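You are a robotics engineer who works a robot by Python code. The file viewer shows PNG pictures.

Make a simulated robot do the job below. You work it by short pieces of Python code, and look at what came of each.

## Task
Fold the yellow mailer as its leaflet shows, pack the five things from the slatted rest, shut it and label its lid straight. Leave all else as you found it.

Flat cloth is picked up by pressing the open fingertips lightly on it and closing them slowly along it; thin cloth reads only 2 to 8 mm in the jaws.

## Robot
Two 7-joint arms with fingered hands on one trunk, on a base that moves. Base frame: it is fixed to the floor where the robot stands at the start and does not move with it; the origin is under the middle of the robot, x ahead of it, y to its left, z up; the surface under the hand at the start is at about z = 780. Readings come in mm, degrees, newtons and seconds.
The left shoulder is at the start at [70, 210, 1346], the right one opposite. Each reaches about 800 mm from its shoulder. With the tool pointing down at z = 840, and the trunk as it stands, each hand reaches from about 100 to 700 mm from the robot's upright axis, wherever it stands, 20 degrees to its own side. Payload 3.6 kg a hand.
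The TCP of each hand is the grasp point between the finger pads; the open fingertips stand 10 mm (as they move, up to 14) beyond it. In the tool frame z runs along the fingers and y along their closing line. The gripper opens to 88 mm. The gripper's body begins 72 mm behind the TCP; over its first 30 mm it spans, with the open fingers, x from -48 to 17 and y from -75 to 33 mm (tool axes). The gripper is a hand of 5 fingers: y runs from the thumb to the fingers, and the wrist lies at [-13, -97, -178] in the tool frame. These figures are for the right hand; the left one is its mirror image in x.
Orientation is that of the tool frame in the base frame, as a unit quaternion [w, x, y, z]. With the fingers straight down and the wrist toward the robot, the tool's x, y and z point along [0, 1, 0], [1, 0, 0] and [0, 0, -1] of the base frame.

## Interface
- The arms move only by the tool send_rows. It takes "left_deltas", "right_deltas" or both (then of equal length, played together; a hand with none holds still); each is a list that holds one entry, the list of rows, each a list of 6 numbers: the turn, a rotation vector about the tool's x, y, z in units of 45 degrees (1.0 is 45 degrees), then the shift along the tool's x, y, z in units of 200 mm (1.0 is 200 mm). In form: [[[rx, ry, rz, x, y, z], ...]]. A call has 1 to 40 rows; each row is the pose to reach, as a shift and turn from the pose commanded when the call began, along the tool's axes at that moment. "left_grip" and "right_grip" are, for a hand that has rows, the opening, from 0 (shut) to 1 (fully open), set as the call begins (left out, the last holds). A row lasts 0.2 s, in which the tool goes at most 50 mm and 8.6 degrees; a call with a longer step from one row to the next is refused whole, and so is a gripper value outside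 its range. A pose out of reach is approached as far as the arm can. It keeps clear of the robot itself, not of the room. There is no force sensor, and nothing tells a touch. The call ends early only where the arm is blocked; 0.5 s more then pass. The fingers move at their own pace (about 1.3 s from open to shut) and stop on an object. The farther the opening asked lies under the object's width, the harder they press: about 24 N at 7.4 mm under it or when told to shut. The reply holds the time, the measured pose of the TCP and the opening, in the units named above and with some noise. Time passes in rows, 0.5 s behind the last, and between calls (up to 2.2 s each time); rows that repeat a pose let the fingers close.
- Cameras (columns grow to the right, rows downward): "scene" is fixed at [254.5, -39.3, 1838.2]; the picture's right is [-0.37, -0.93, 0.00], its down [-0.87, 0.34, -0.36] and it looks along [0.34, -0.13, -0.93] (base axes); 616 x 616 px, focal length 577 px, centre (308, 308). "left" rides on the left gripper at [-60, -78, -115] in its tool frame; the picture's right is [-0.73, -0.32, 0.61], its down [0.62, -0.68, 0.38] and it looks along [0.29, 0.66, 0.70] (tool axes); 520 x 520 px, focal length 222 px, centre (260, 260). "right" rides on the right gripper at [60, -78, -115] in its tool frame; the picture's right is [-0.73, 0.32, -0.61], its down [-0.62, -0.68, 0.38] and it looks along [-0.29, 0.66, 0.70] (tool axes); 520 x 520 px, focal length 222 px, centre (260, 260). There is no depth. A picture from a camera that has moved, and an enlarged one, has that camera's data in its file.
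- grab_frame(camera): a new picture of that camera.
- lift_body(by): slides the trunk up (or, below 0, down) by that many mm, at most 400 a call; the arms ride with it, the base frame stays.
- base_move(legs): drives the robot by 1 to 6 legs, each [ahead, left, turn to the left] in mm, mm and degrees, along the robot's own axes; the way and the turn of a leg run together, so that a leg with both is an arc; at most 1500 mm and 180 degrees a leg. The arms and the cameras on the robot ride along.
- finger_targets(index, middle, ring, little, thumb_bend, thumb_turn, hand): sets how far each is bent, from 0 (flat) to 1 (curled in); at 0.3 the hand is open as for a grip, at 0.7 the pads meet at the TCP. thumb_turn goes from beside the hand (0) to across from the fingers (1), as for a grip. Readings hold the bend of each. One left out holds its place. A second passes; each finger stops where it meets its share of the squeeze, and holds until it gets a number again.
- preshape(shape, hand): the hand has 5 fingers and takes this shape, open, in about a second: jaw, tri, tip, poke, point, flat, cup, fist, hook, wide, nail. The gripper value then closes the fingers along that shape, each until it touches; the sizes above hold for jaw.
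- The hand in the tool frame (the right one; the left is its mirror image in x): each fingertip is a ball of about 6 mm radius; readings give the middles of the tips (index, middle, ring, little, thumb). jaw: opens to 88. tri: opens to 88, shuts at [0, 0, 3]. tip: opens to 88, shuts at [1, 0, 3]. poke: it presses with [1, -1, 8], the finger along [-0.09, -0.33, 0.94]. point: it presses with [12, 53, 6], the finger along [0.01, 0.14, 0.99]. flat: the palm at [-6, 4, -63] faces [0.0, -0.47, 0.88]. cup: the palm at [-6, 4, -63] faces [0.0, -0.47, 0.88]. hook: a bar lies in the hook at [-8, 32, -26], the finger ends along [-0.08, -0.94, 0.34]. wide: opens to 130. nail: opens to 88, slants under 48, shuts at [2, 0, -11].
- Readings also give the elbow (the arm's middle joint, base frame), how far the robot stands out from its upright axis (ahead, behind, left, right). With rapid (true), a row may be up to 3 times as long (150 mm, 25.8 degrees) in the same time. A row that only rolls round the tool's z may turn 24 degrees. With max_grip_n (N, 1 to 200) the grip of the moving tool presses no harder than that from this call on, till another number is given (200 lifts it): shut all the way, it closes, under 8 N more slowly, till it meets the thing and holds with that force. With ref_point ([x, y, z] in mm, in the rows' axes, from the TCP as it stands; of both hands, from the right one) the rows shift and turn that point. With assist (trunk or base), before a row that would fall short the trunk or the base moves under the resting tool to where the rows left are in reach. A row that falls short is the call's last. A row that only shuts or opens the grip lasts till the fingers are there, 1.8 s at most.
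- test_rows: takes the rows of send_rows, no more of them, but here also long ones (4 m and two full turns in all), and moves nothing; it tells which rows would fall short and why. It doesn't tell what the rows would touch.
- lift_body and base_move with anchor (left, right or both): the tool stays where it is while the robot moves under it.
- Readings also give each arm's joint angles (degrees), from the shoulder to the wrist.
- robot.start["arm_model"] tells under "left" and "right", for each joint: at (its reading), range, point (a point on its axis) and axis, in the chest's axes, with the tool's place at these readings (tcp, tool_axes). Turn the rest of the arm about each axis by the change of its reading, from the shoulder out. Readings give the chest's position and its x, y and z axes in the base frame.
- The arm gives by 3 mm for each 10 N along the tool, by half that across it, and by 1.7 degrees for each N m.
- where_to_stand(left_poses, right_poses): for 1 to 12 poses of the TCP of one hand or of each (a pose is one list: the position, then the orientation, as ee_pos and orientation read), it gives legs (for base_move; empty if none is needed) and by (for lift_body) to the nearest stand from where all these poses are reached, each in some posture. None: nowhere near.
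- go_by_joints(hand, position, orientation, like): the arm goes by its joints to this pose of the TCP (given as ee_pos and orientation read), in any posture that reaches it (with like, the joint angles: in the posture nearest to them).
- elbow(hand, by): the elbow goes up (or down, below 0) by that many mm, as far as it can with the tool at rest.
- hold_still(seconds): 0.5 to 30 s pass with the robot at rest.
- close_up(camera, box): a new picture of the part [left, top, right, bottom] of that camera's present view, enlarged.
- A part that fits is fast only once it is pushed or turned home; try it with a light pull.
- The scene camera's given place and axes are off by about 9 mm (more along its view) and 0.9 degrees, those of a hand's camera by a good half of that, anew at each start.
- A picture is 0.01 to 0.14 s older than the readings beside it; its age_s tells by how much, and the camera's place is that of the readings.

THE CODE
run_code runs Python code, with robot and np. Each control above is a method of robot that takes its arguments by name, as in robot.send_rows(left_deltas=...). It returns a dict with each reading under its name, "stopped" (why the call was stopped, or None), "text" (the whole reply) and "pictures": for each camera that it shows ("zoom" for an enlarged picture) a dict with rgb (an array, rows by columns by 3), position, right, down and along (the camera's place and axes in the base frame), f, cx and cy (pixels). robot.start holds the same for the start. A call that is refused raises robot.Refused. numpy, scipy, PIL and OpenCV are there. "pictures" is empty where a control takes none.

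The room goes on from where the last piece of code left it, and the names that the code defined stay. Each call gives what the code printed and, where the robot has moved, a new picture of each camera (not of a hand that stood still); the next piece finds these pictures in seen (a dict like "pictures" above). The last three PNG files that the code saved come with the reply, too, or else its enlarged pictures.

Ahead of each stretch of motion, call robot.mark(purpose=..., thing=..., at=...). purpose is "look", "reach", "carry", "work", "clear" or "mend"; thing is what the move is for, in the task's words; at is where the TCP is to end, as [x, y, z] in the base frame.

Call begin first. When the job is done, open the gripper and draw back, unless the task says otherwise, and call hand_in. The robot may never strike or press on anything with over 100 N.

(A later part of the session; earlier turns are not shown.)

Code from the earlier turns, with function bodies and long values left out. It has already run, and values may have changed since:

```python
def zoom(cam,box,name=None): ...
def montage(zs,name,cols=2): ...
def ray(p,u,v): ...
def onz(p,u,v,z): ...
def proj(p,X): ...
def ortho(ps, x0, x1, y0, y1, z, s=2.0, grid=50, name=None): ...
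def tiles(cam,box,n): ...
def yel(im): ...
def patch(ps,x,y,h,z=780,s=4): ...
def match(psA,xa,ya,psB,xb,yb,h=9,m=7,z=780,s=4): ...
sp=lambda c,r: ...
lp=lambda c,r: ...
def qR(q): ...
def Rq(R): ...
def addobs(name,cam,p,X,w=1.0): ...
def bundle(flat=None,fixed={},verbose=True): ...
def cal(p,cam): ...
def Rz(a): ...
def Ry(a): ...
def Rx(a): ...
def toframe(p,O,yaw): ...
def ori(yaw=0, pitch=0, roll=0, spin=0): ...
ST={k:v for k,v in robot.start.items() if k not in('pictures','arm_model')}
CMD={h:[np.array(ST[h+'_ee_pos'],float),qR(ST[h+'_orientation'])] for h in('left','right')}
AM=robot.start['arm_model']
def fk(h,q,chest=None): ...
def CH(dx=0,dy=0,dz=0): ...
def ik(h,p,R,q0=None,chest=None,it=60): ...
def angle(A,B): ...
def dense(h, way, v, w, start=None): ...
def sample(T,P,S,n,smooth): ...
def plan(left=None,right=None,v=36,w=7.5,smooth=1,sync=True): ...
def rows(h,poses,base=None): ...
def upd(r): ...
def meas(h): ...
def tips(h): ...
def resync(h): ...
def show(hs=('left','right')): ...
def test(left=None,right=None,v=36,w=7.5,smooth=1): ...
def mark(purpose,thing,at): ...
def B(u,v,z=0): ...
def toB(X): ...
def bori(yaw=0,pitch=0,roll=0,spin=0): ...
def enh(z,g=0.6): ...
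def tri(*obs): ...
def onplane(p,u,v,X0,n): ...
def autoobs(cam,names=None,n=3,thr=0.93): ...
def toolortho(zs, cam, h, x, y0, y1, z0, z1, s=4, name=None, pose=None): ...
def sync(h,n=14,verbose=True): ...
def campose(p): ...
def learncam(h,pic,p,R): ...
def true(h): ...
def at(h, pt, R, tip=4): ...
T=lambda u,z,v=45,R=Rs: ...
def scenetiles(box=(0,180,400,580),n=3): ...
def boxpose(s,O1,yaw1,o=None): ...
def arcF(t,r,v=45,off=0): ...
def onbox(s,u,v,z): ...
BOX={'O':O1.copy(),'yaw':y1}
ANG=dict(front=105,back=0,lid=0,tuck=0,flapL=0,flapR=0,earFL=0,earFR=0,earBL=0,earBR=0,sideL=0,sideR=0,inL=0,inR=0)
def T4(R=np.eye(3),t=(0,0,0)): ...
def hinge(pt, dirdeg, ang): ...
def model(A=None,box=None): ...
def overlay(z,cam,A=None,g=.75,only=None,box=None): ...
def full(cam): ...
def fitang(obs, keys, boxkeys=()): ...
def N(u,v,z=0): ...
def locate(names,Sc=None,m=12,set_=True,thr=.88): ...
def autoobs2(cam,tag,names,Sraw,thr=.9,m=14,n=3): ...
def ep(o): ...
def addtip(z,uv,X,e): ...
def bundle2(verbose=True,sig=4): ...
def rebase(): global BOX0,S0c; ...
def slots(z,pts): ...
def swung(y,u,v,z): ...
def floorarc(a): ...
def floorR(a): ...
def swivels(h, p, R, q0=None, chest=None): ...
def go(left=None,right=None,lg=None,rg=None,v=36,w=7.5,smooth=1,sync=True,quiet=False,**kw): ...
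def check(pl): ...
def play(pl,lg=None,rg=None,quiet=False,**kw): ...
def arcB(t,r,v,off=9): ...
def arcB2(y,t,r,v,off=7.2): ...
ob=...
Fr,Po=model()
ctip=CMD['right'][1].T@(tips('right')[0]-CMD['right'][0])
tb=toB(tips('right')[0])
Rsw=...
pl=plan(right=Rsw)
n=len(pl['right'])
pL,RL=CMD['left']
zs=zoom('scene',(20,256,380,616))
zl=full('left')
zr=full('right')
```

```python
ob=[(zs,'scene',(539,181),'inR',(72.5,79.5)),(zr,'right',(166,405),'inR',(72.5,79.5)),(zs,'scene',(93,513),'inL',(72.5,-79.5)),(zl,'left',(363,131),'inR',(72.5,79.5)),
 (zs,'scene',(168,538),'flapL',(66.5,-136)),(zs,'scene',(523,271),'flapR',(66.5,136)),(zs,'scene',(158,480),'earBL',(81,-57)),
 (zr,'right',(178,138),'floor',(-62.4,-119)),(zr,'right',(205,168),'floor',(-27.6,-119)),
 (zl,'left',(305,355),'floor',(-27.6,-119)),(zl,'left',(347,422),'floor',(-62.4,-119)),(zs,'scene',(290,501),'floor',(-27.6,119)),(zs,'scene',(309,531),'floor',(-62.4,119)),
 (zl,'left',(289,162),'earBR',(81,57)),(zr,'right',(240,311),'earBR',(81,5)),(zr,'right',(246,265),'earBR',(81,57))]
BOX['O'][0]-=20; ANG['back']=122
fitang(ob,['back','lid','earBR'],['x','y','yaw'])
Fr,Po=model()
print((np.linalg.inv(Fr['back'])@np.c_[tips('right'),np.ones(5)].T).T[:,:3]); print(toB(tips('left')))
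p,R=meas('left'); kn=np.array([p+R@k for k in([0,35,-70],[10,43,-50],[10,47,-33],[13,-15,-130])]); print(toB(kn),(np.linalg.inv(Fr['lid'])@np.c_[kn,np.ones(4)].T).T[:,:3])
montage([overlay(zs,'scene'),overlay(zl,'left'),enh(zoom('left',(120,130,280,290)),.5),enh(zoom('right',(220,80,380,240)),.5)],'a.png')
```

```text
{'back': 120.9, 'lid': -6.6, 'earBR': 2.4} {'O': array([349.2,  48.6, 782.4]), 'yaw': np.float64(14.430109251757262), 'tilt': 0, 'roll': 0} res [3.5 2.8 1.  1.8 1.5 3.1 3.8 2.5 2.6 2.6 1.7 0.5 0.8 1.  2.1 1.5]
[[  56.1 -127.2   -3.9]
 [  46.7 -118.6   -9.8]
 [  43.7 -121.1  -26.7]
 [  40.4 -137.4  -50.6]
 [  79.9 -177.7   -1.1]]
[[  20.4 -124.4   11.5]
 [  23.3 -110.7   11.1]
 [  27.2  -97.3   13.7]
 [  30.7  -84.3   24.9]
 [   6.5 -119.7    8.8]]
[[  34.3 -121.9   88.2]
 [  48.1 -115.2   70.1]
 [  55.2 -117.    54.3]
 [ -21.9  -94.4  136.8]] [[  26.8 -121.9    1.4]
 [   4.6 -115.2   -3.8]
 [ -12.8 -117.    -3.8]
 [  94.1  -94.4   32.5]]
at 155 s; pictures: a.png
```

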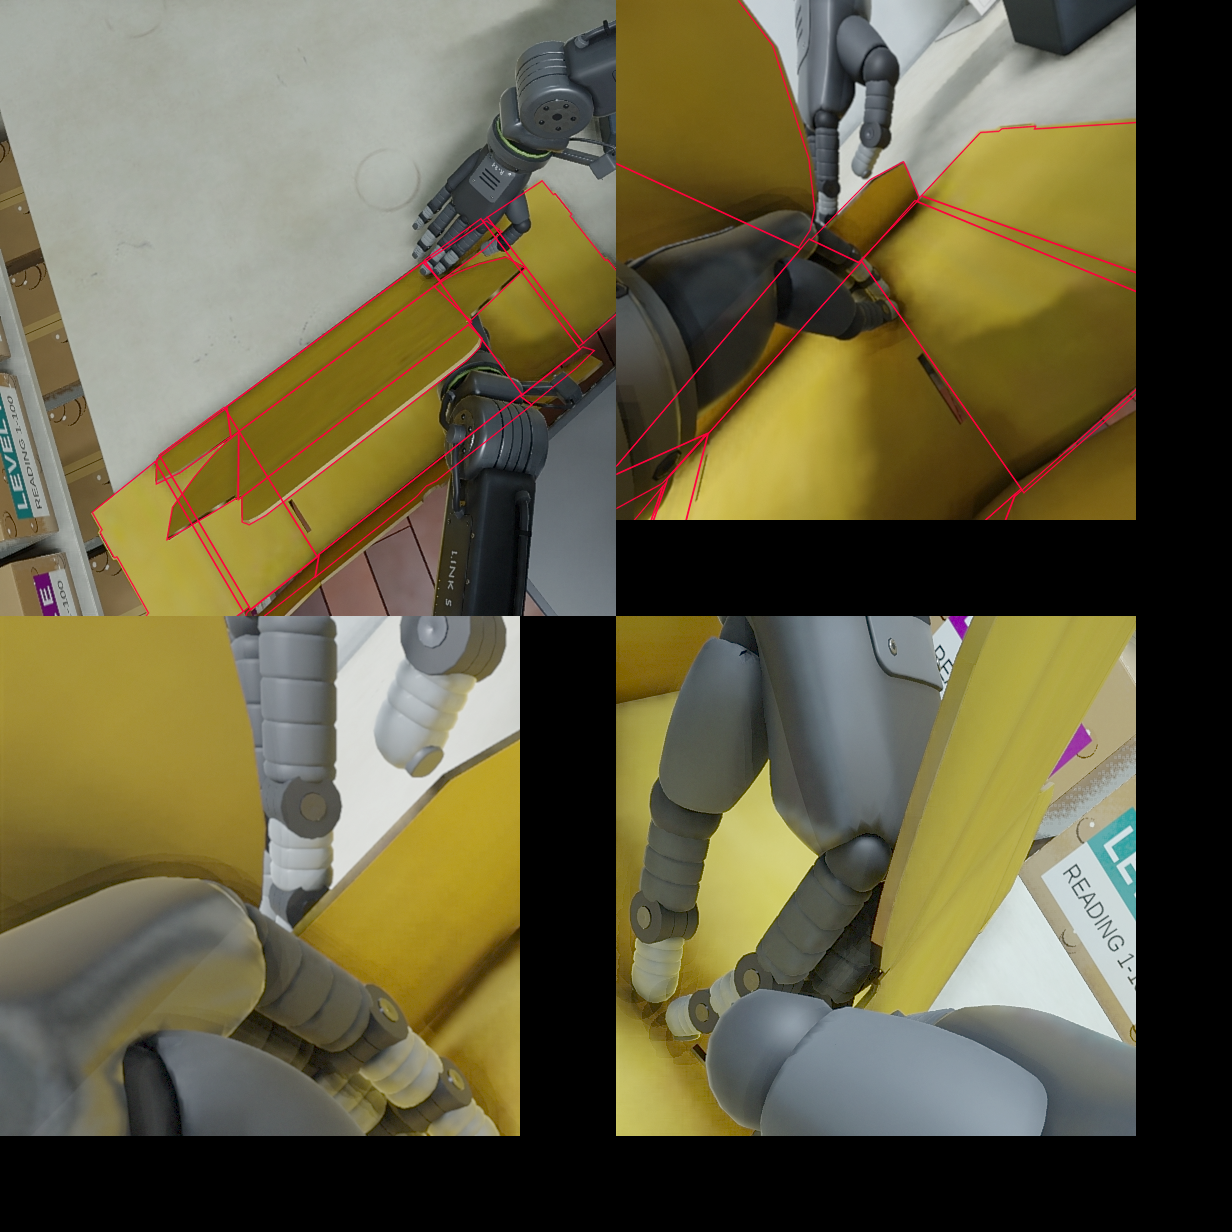

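```python
idx=np.array([9.5,79.9,-18.8])
Rsw=[(at('right',arcB(t,r_,v_,9),ori(ya,-4),idx),ori(ya,-4),13) for t,r_,v_,ya in((128,58,-120,115),(112,58,-122,113),(95,58,-124,111),(78,58,-128,108),(60,58,-136,105),(46,60,-150,102))]
Rsw+=[(at('right',B(150,-215,50),ori(96,-6),idx),ori(96,-6),22),(at('right',B(135,-240,110),ori(80,-6),idx),ori(80,-6),26)]
pl=plan(right=Rsw); n=len(pl['right']); pL,RL=CMD['left']
pl['left']=[(pL-[0,0,min(2,1*(i+1))],RL) for i in range(n)]
check(pl); mark('clear','yellow mailer back wall',Rsw[-1][0])
play(pl)
ANG.update(back=62,lid=0,earBR=18)
Sc=locate(['slotLb1','slotLb0','slotLf1','slotLf0','slotRf0','inLb','inRb','inRf'],m=10)
zs=zoom('scene',(20,256,380,616)); zl=full('left'); zr=full('right')
montage([overlay(zs,'scene'),overlay(zl,'left'),overlay(zr,'right')],'a.png')
```

```text
right at [ 534.2 -233.2  882.4] err [-0.8 -1.2  0.3] 0.1 deg w 37.5 q [ 63.  49. -94. 104.  67. -40.  -3.] elbow [ 451. -571. 1175.]
left at [394.4 -61.3 794.8] err [ 0.  -1.9  5.9] 0.2 deg w 2.4 q [ -8.  29. -43. 112. -16. -47.  43.] elbow [ 10.  87. 996.]
t 159.3 chest [64.8, -255.8, 1275.5]
locate 6 of 6 rms 0.43 {'O': array([348.9,  52.9, 782.4]), 'yaw': np.float64(15.695346144150397), 'tilt': 0, 'roll': 0}
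at 159 s; pictures: scene, right, a.png
```

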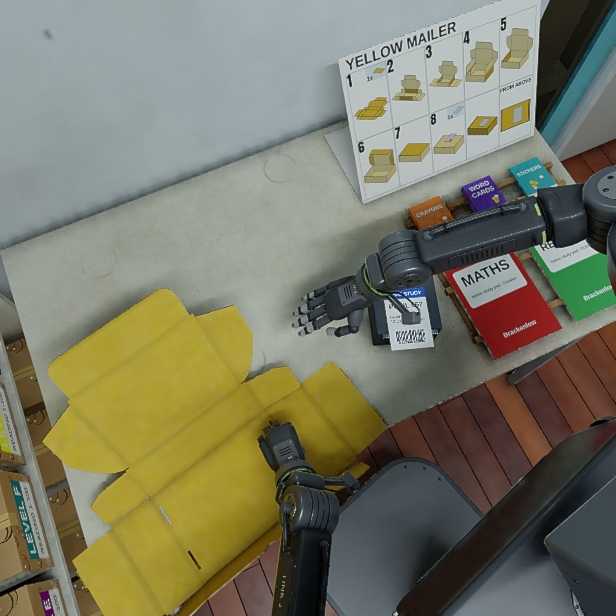

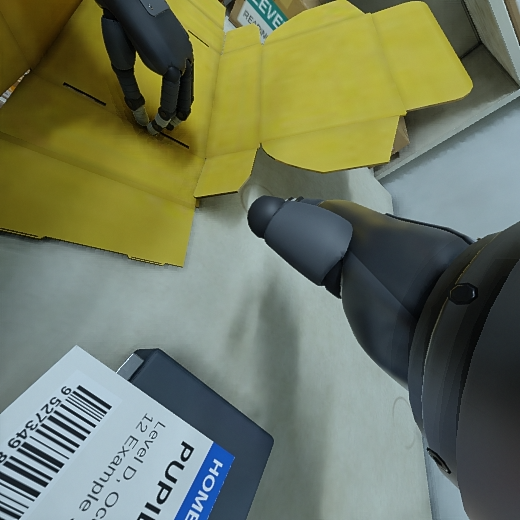

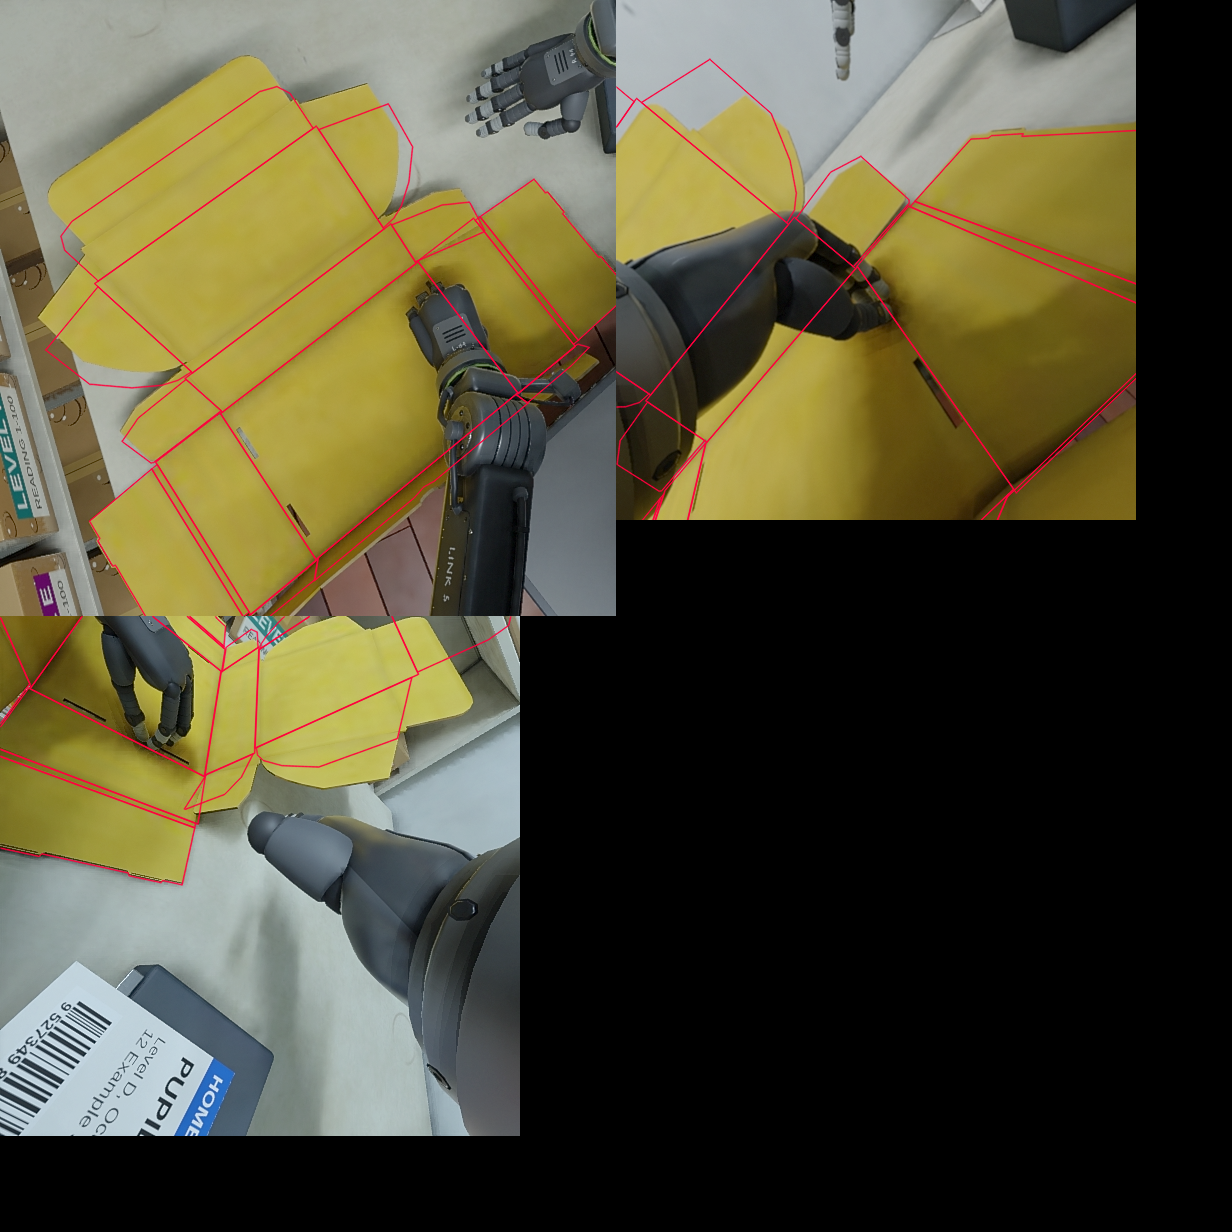

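```python
import inspect
print(BOX, ANG)
show()
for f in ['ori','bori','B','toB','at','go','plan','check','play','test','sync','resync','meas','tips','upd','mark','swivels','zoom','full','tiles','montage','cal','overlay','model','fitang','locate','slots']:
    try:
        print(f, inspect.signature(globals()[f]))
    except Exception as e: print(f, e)
p=full('scene')
print(type(p))
```

```text
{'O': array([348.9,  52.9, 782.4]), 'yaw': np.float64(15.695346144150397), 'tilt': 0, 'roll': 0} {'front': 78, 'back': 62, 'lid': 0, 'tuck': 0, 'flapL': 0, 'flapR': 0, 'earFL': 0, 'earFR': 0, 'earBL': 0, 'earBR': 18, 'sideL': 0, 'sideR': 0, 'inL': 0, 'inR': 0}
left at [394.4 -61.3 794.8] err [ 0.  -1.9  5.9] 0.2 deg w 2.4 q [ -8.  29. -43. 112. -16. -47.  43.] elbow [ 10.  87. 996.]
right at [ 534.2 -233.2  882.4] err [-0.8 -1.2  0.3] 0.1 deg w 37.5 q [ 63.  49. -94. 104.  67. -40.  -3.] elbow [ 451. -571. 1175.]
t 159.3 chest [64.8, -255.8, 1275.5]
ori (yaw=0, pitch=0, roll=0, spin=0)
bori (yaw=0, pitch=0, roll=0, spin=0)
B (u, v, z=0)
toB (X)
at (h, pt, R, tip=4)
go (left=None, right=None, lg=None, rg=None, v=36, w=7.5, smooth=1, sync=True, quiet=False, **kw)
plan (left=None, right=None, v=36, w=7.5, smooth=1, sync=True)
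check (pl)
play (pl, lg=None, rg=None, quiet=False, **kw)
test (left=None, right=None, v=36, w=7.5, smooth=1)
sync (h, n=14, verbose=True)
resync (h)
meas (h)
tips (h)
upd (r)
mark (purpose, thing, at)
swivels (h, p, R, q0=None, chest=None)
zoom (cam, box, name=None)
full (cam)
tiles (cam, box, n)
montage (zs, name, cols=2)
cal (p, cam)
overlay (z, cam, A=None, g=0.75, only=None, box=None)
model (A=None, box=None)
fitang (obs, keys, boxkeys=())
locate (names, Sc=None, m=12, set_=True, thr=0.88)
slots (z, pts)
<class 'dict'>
at 159 s; pictures: none, as the robot has not moved
```

```python
from PIL import Image
Image.fromarray(p['rgb']).resize((1232,1232)).save('a.png')
```

```text
at 159 s; pictures: a.png
```

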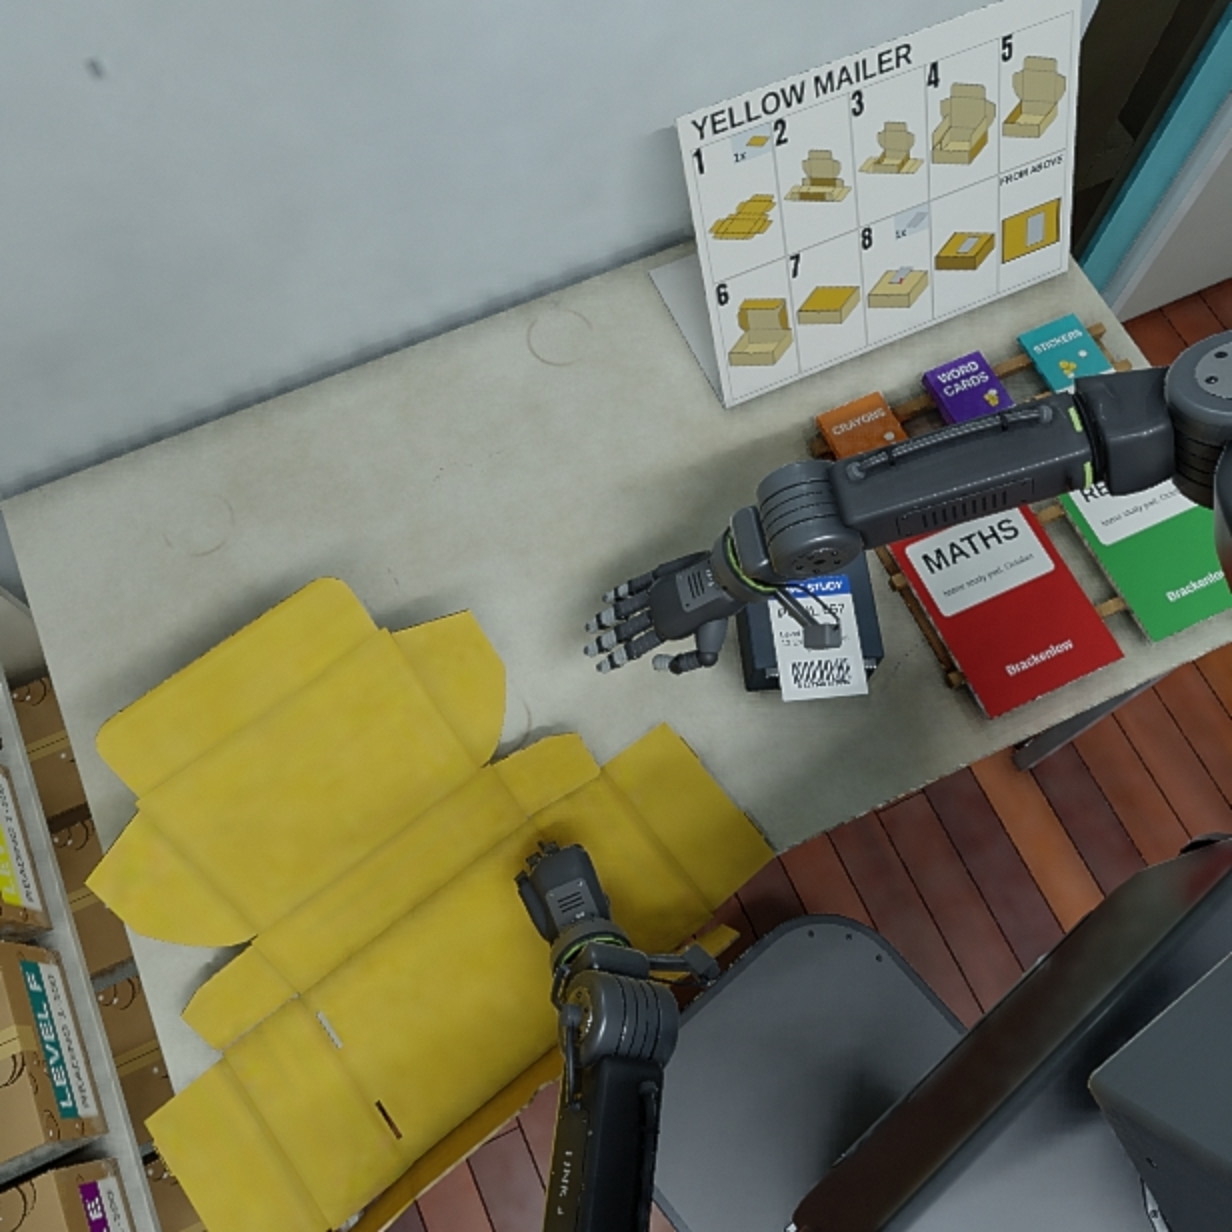

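```python
obs=[(p,'scene',(388/2,631/2),'lid',(165,-113.5)),(p,'scene',(138/2,797/2),'lid',(165,113.5)),(p,'scene',(492/2,767/2),'lid',(0,-113.5)),(p,'scene',(256/2,936/2),'lid',(0,113.5))]
fitang(obs,['back','lid'])
z=zoom('scene',(20,270,400,616))
Image.fromarray(overlay(z,'scene')).resize((1232,1120)).save('a.png')
l=full('left'); r_=full('right')
montage([overlay(l,'left'),overlay(r_,'right')],'b.png')
```

```text
{'back': 51.9, 'lid': -5.1}  res [3.9 4.1 9.3 3.9]
at 159 s; pictures: a.png, b.png
```

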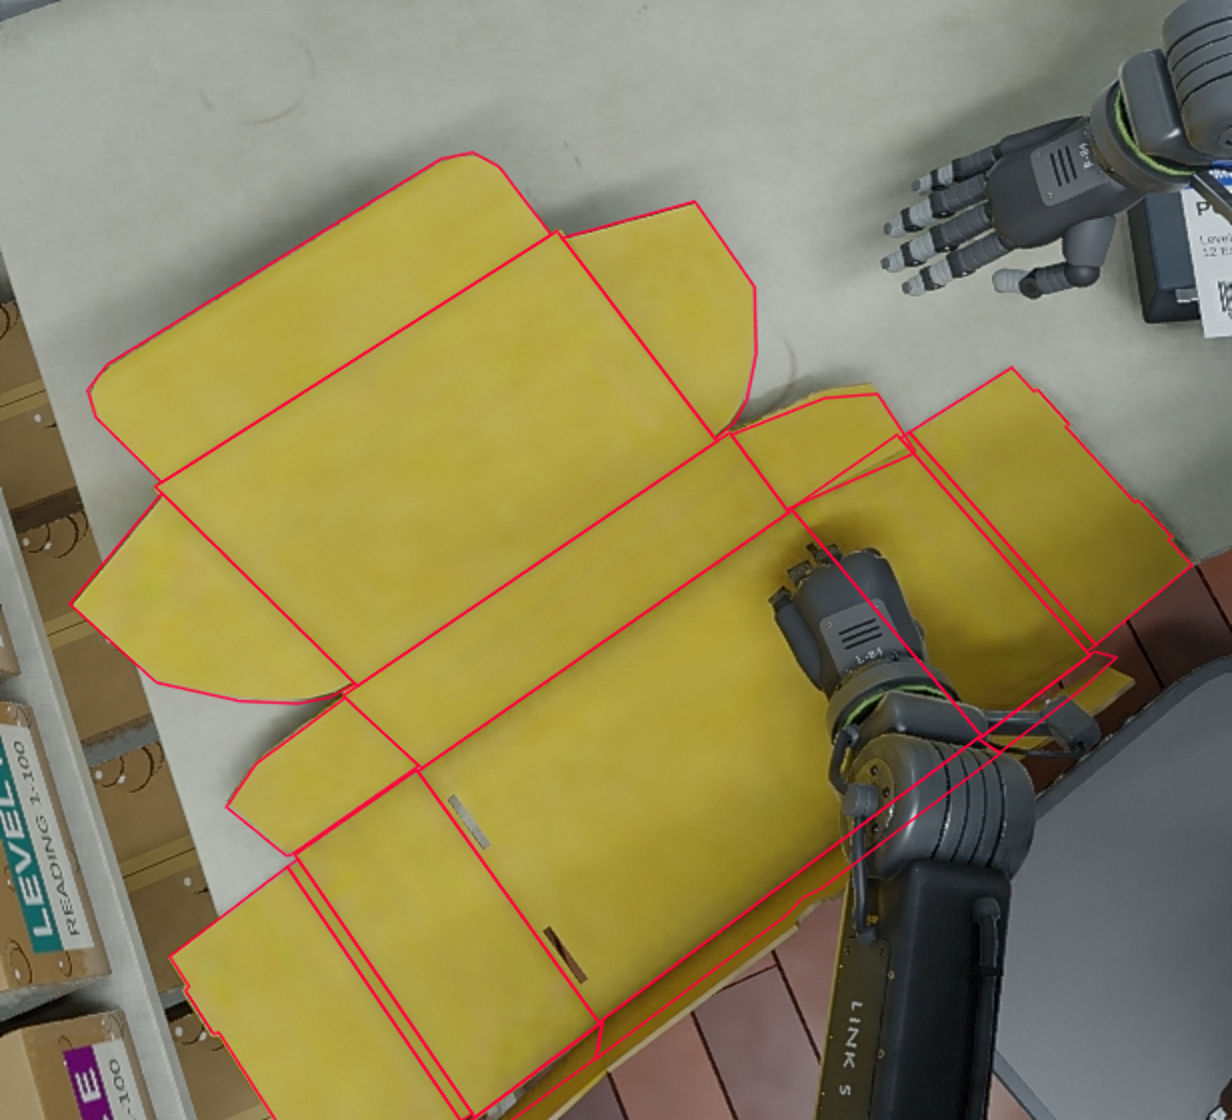

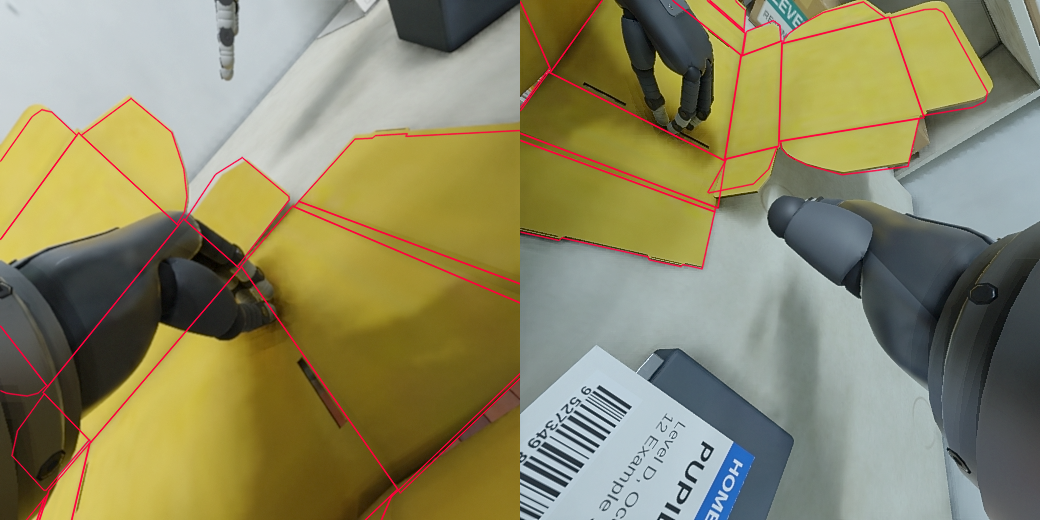

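```python
ANG['earBR']=10
print(tips('left')); print([toB(t).round(1) for t in tips('left')])
print(AM['left']['range'])
piv=np.array([388.,-61,782.4]); uvp=toB(piv); print(uvp)
B2=dict(BOX); B2['yaw']=2.2; B2['O']=piv-Rz(2.2)@uvp; print(B2)
def Bb(b,u,v,z=0): return b['O']+Rz(b['yaw'])@np.array([u,v,z],float)
iL=np.array([-5,49,2.])
for yw in (0,15):
  for pt in [(143,187,75),(143,187,35),(43,125,58),(72,66,46),(-120,183,100),(-120,183,42),(-33,128,49),(-58,66,44)]:
    R=ori(yw+2.2); P=Bb(B2,*pt)-R@iL
    try:
        sw=swivels('left',P,R)
        print(yw,pt,P.round(),len(sw),'|',sw[0][1].round(),sw[0][2].round(),'|',sw[-1][1].round(),sw[-1][2].round())
    except Exception as e: print(yw,pt,P.round(),'none',e)
```

```text
[[401.8 -66.3 793.6]
 [403.1 -52.  793.6]
 [401.6 -38.4 796. ]
 [401.9 -25.  807.3]
 [388.6 -61.3 791. ]]
[array([  18.7, -129.1,   11.2]), array([  23.8, -115.6,   11.2]), array([  26. , -102.1,   13.6]), array([ 29.9, -89.3,  24.9]), array([   7.3, -120.7,    8.6])]
[[-66.0, 170.0], [-23.0, 147.0], [-147.0, 147.0], [2.0, 144.0], [-164.0, 164.0], [-81.0, 81.0], [-172.0, 172.0]]
[   6.8 -120.2    0. ]
{'O': array([376.6,  58.9, 782.4]), 'yaw': 2.2, 'tilt': 0, 'roll': 0}
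0 (143, 187, 75) [463. 254. 859.] 78 | [ 29.  -5.  46.  83.   8. -81. -61.] [ 223.    8. 1016.] | [  92.   54. -144.   83.   36.   -5.   71.] [ 177.  251. 1261.]
0 (143, 187, 35) [463. 254. 819.] 80 | [ 29.  -6.  50.  76.   7. -74. -66.] [ 225.    7. 1017.] | [  81.   52. -136.   76.   23.   -3.   81.] [ 183.  244. 1225.]
0 (43, 125, 58) [366. 189. 842.] 75 | [ -1.  -2.  32. 107.  26. -80. -46.] [ 82. -22. 969.] | [  89.   68. -143.  107.   -1.  -21.   96.] [ 103.  269. 1251.]
0 (72, 66, 46) [397. 131. 830.] 79 | [  8. -23.  40. 108.   9. -80. -60.] [ 152. -113.  991.] | [  87.   55. -143.  108.   -3.  -31.  107.] [ 166.  253. 1243.]
0 (-120, 183, 100) [200. 240. 884.] 20 | [-27.  14.  46. 118.  56. -80. -46.] [ -73.   22. 1005.] | [-64.  54.  34. 118.  71. -33. -19.] [-151.  165. 1181.]
0 (-120, 183, 42) [200. 240. 826.] none list index out of range
0 (-33, 128, 49) [290. 189. 833.] 80 | [-14.   2.  35. 114.  37. -77. -47.] [  7. -26. 973.] | [  79.   81. -137.  114.  -12.  -21.   94.] [  29.  269. 1243.]
0 (-58, 66, 44) [267. 126. 828.] 80 | [-22.  -8.  32. 123.  33. -75. -49.] [-15. -91. 983.] | [  70.   79. -134.  123.  -19.  -34.   99.] [  36.  268. 1230.]
15 (143, 187, 75) [464. 242. 859.] 80 | [ 35. -18.  59.  89.  -8. -73. -58.] [ 260.  -47. 1039.] | [  93.   52. -144.   89.   22.  -20.   99.] [ 184.  248. 1264.]
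15 (143, 187, 35) [464. 242. 819.] 80 | [ 33. -17.  60.  83.  -5. -67. -60.] [ 252.  -42. 1032.] | [  85.   49. -142.   83.   11.  -19.  111.] [ 199.  239. 1236.]
15 (43, 125, 58) [366. 176. 842.] 79 | [  9. -23.  47. 112.   6. -78. -53.] [ 158. -110.  992.] | [  84.   66. -138.  112.    3.  -38.  104.] [ 111.  267. 1241.]
15 (72, 66, 46) [398. 118. 830.] 71 | [ -1. -22.  29. 112.   3. -70. -37.] [ 116. -124.  986.] | [  83.   53. -139.  112.    4.  -46.  114.] [ 179.  247. 1231.]
15 (-120, 183, 100) [201. 227. 884.] 25 | [-23.   3.  48. 125.  43. -81. -37.] [-44. -30. 987.] | [-65.  52.  31. 125.  42. -34.  18.] [-158.  156. 1178.]
15 (-120, 183, 42) [201. 227. 826.] 44 | [-16.  -6.  53. 115.  38. -78. -52.] [  4. -62. 975.] | [-66.  68.  14. 115.   8. -21.  61.] [-107.  212. 1206.]
15 (-33, 128, 49) [290. 176. 833.] 80 | [ -8. -16.  43. 119.  21. -77. -47.] [  67. -102.  975.] | [  70.   79. -128.  119.   -8.  -38.  103.] [  36.  269. 1232.]
15 (-58, 66, 44) [268. 113. 828.] 78 | [-20. -22.  35. 127.  20. -71. -45.] [  21. -154.  995.] | [  63.   75. -129.  127.  -15.  -52.  109.] [  53.  266. 1213.]
at 159 s; pictures: none, as the robot has not moved
```

```python
sync('left'); sync('right')
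R=ori(80,0); iR=np.array([5,36,3.])
def rotp(X,d): return piv+Rz(d)@(np.array(X)-piv)
zt=779.7+6-1.2
st=B(95,-245); st[2]=zt
c0=B(86.2,-245); c0[2]=zt
way=[(st+[3,-8,45]-R@iR,R),(st-R@iR,R,20)]+[(rotp(c0,d)-R@iR,R,12) for d in (0,-4.5,-9,-13.7)]
mark('work','yellow mailer blank',way[-1][0])
upd(robot.preshape(shape='jaw',hand='right'))
go(right=way,left=[(CMD['left'][0]+[0,0,2],CMD['left'][1])],rg=0.68)
print(tips('right'))
locate(['slotLb1','slotLb0','slotLf1','slotLf0'],m=12,set_=False) if 0 else None
BOX.update(B2)
z=zoom('scene',(20,270,420,616))
Image.fromarray(overlay(z,'scene')).resize((1232,1066)).save('a.png')
```

```text
sync left 14 shift [-0.  -0.3 -0.2] 0.02 deg rms 0.42
sync right 14 shift [ 0.2 -0.3 -0. ] 0.05 deg rms 0.42
left at [393.4 -60.5 795.5] err [-0.9 -0.8  4.8] 0.2 deg w 4.2 q [ -8.  29. -43. 113. -16. -47.  43.] elbow [ 12.  84. 995.]
right at [ 472.  -216.   789.6] err [1.7 3.3 2.1] 0.4 deg w 62.5 q [ 46.  45. -93. 101.  44. -28.   8.] elbow [ 416. -568. 1107.]
t 162.8 chest [64.8, -253.6, 1274.8]
[[ 473.1 -178.9  786.3]
 [ 488.6 -181.6  787.8]
 [ 501.3 -182.9  789.9]
 [ 514.  -185.3  800.3]
 [ 467.1 -250.9  786.4]]
at 163 s; pictures: scene, right, a.png
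```

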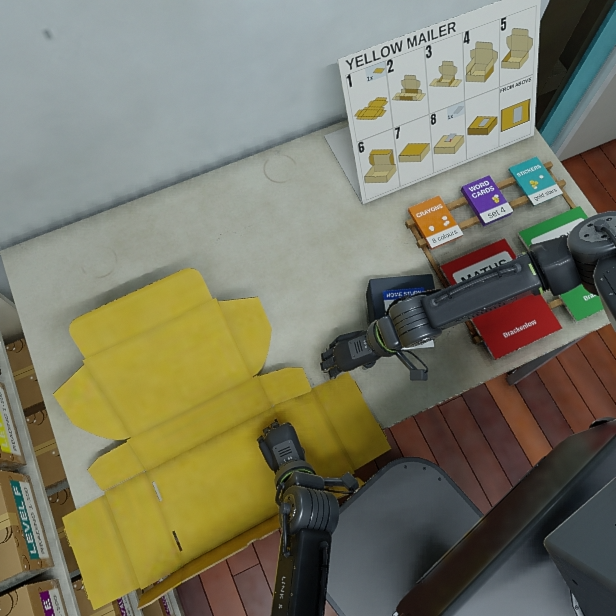

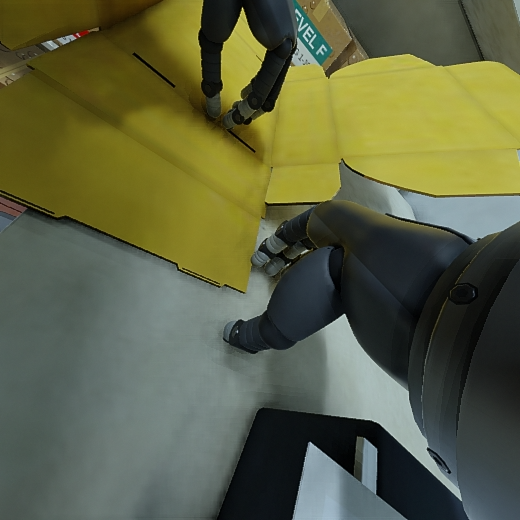

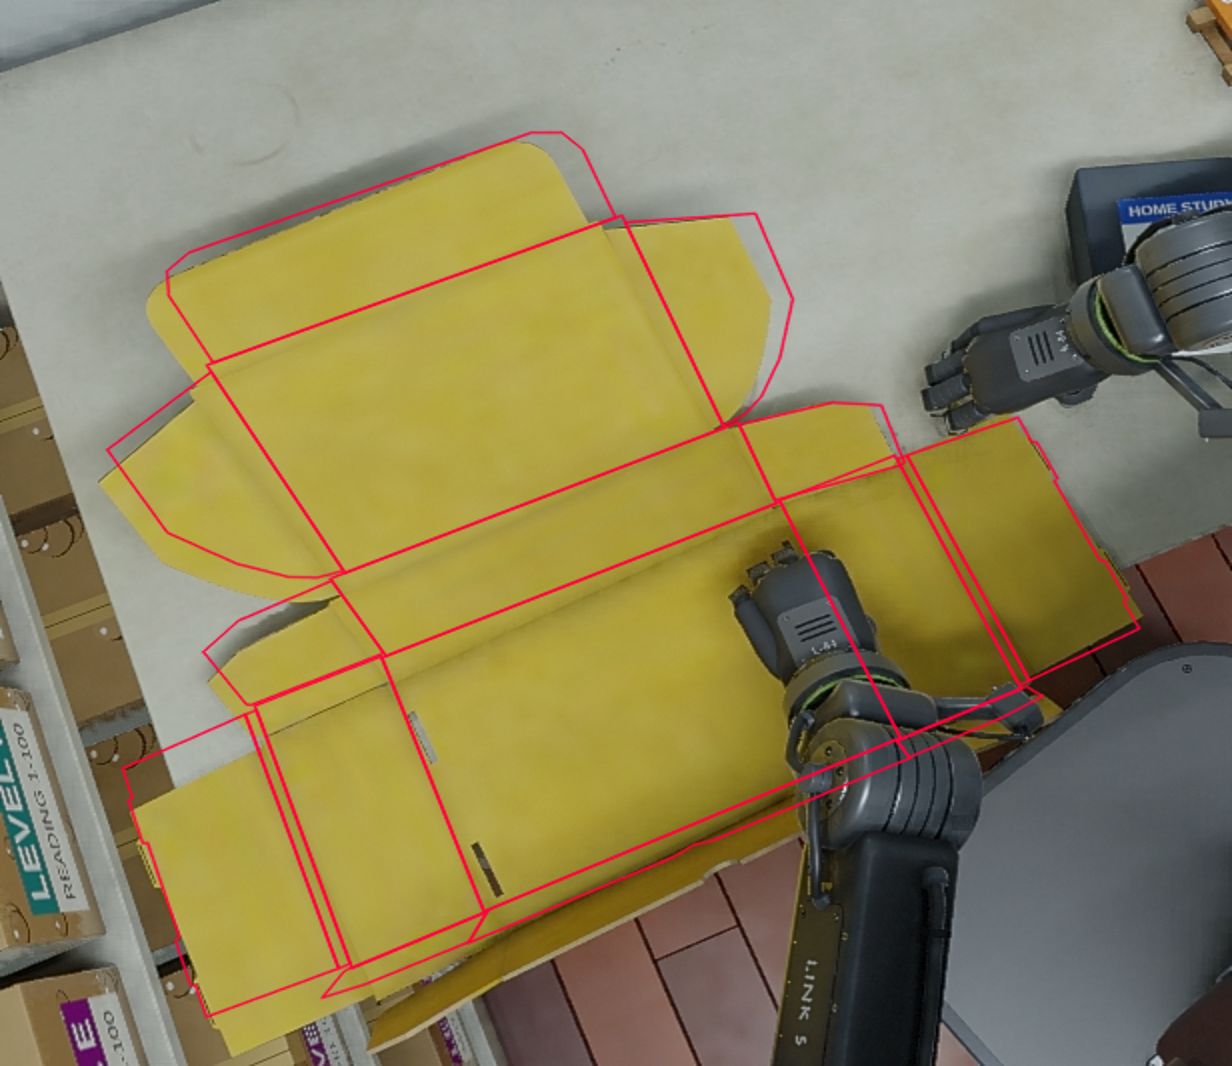

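```python
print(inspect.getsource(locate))
BOX['yaw']=5.5; BOX['O']=piv-Rz(5.5)@uvp
locate(['slotLb1','slotLb0','slotLf1','slotLf0','inLb','inRb','inRf'])
print(BOX)
z=zoom('scene',(40,440,260,616)); z2=zoom('scene',(220,340,420,560))
montage([overlay(z,'scene'),overlay(z2,'scene')],'a.png')
montage([enh(z),enh(z2)],'b.png')
l=full('left'); r_=full('right')
montage([overlay(l,'left'),overlay(r_,'right')],'c.png')
```

```text
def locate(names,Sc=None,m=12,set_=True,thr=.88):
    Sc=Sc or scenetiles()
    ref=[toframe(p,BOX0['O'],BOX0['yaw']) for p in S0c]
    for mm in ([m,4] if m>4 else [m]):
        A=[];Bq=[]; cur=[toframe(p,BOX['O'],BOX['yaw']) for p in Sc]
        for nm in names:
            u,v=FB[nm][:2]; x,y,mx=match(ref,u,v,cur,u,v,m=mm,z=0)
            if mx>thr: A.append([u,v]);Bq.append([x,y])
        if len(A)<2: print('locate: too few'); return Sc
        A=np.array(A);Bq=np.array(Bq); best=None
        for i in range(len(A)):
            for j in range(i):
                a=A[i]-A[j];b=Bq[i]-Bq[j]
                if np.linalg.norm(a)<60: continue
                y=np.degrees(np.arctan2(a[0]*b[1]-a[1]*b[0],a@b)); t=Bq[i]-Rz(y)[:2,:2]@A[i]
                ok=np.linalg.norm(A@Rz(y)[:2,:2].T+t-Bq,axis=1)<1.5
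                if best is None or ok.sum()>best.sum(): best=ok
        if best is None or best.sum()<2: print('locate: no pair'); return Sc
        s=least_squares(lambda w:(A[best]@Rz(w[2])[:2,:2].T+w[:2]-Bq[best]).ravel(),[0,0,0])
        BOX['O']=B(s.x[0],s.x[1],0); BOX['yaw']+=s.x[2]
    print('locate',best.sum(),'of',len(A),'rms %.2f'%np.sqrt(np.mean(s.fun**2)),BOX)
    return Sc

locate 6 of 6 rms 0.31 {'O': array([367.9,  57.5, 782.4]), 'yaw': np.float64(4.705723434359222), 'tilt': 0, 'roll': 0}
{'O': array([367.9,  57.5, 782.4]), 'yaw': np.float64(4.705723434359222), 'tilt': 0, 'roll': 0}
at 163 s; pictures: a.png, b.png, c.png
```

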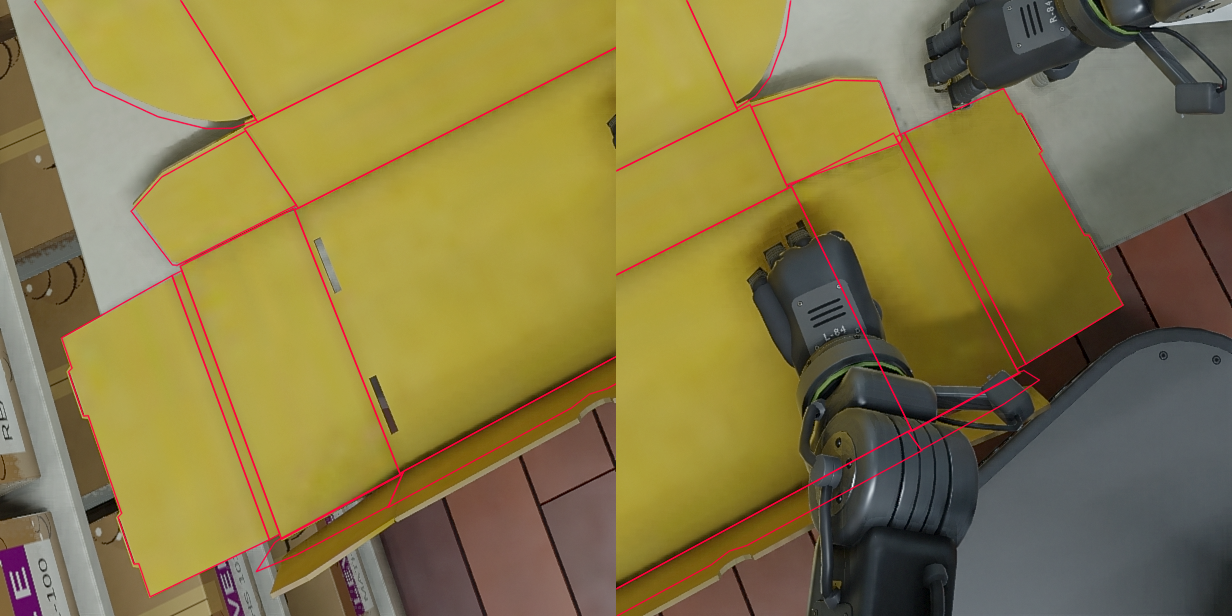

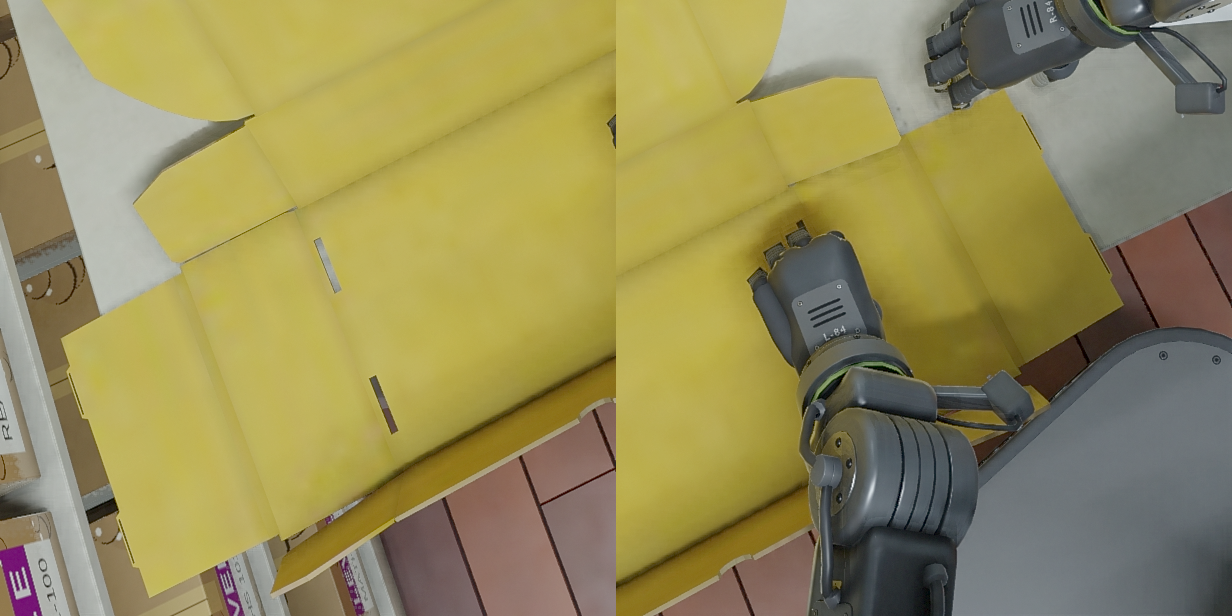

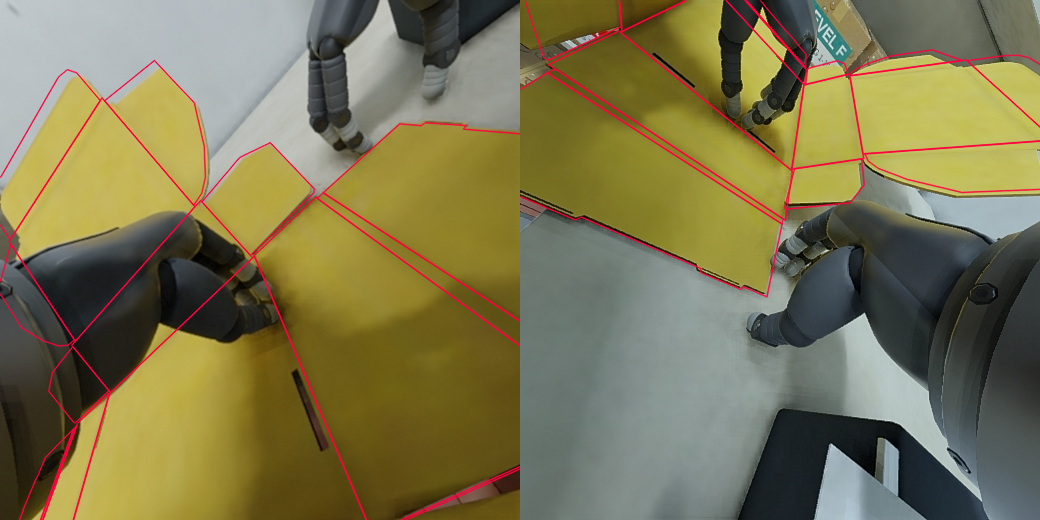

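```python
fitang([(z,'scene',(395,520),'front',(75.5,-122)),(z,'scene',(273,593),'earFL',(81,57))],['front','earFL'])
zz=zoom('scene',(30,240,330,480))
Image.fromarray(enh(zz)).resize((1232,int(1232*zz['rgb'].shape[0]/zz['rgb'].shape[1]))).save('a.png')
print(zz['rgb'].shape, z['rgb'].shape)
fitang([(z,'scene',(136,203),'earBL',(81,-57)),(z,'scene',(248,122),'back',(75,122))],['back'])
```

```text
{'front': 72.2, 'earFL': -6.7}  res [0.6 2.5]
(616, 616, 3) (616, 616, 3)
{'back': 46.1}  res [3.  2.7]
at 163 s; pictures: a.png
```

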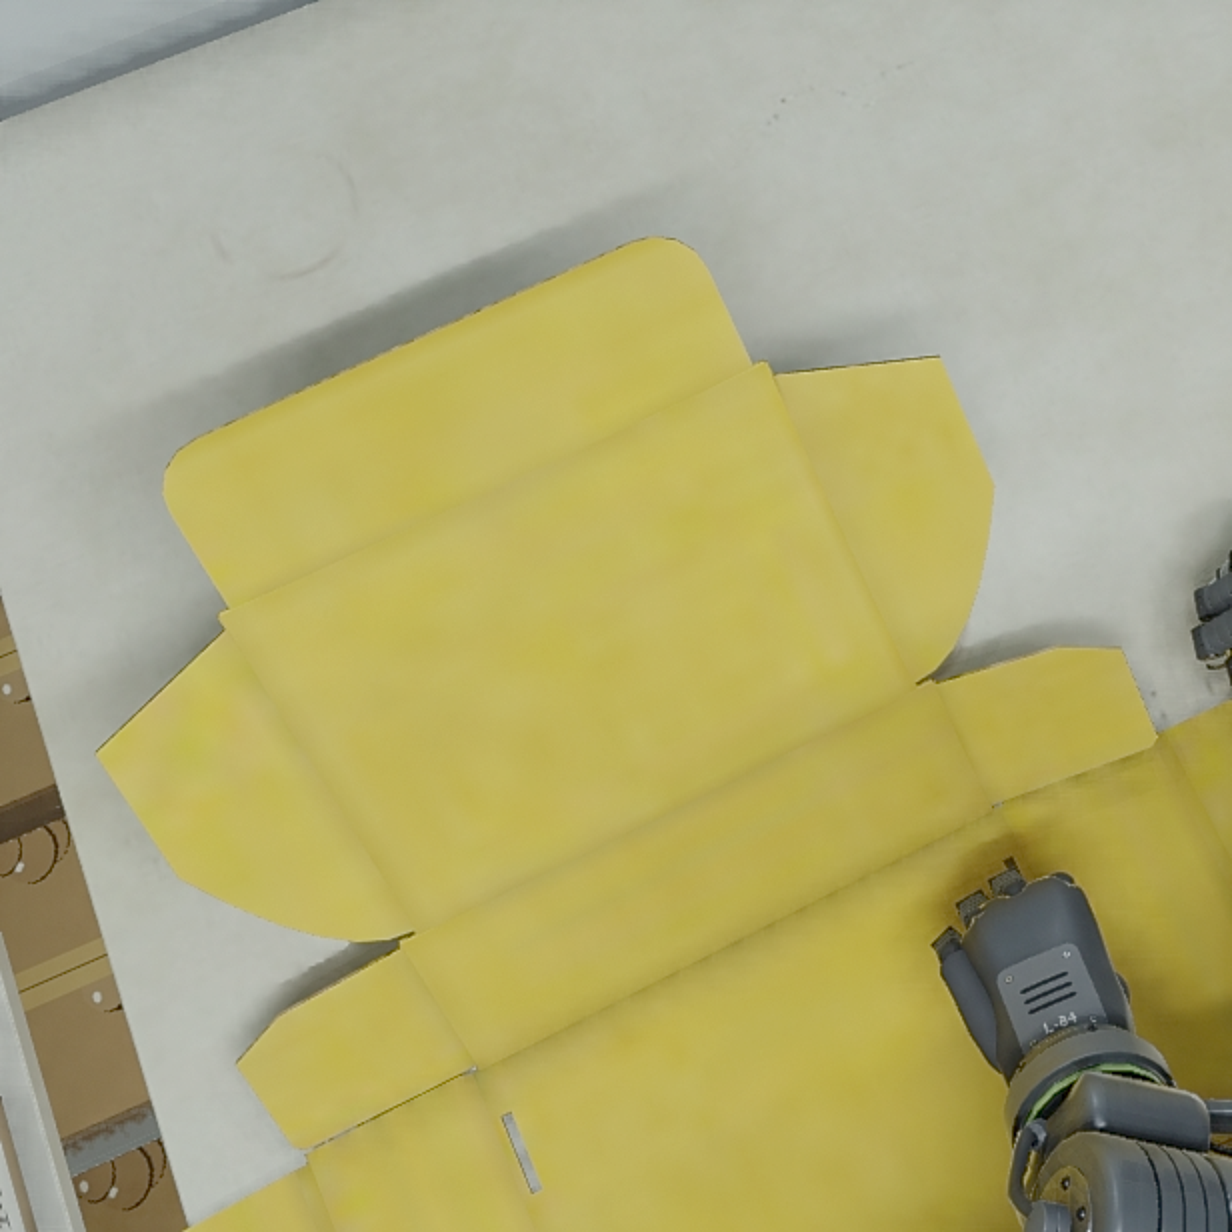

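```python
fitang([(zz,'scene',(768/2,364/2),'lid',(165,-113.5)),(zz,'scene',(220/2,612/2),'lid',(165,113.5)),(zz,'scene',(917/2,682/2),'lid',(0,-113.5)),(zz,'scene',(414/2,934/2),'lid',(0,113.5)),(zz,'scene',(236/2,1065/2),'earBL',(81,-57))],['back','lid'])
print(ANG)
montage([overlay(zz,'scene'),overlay(l,'left')],'a.png')
```

```text
{'back': 45.8, 'lid': -0.4}  res [2.1 1.1 2.7 1.6 1.1]
{'front': np.float64(72.17061487763611), 'back': np.float64(45.771123213629124), 'lid': np.float64(-0.4200802081251498), 'tuck': 0, 'flapL': 0, 'flapR': 0, 'earFL': np.float64(-6.6536152830800654), 'earFR': 0, 'earBL': 0, 'earBR': 10, 'sideL': 0, 'sideR': 0, 'inL': 0, 'inR': 0}
at 163 s; pictures: a.png
```

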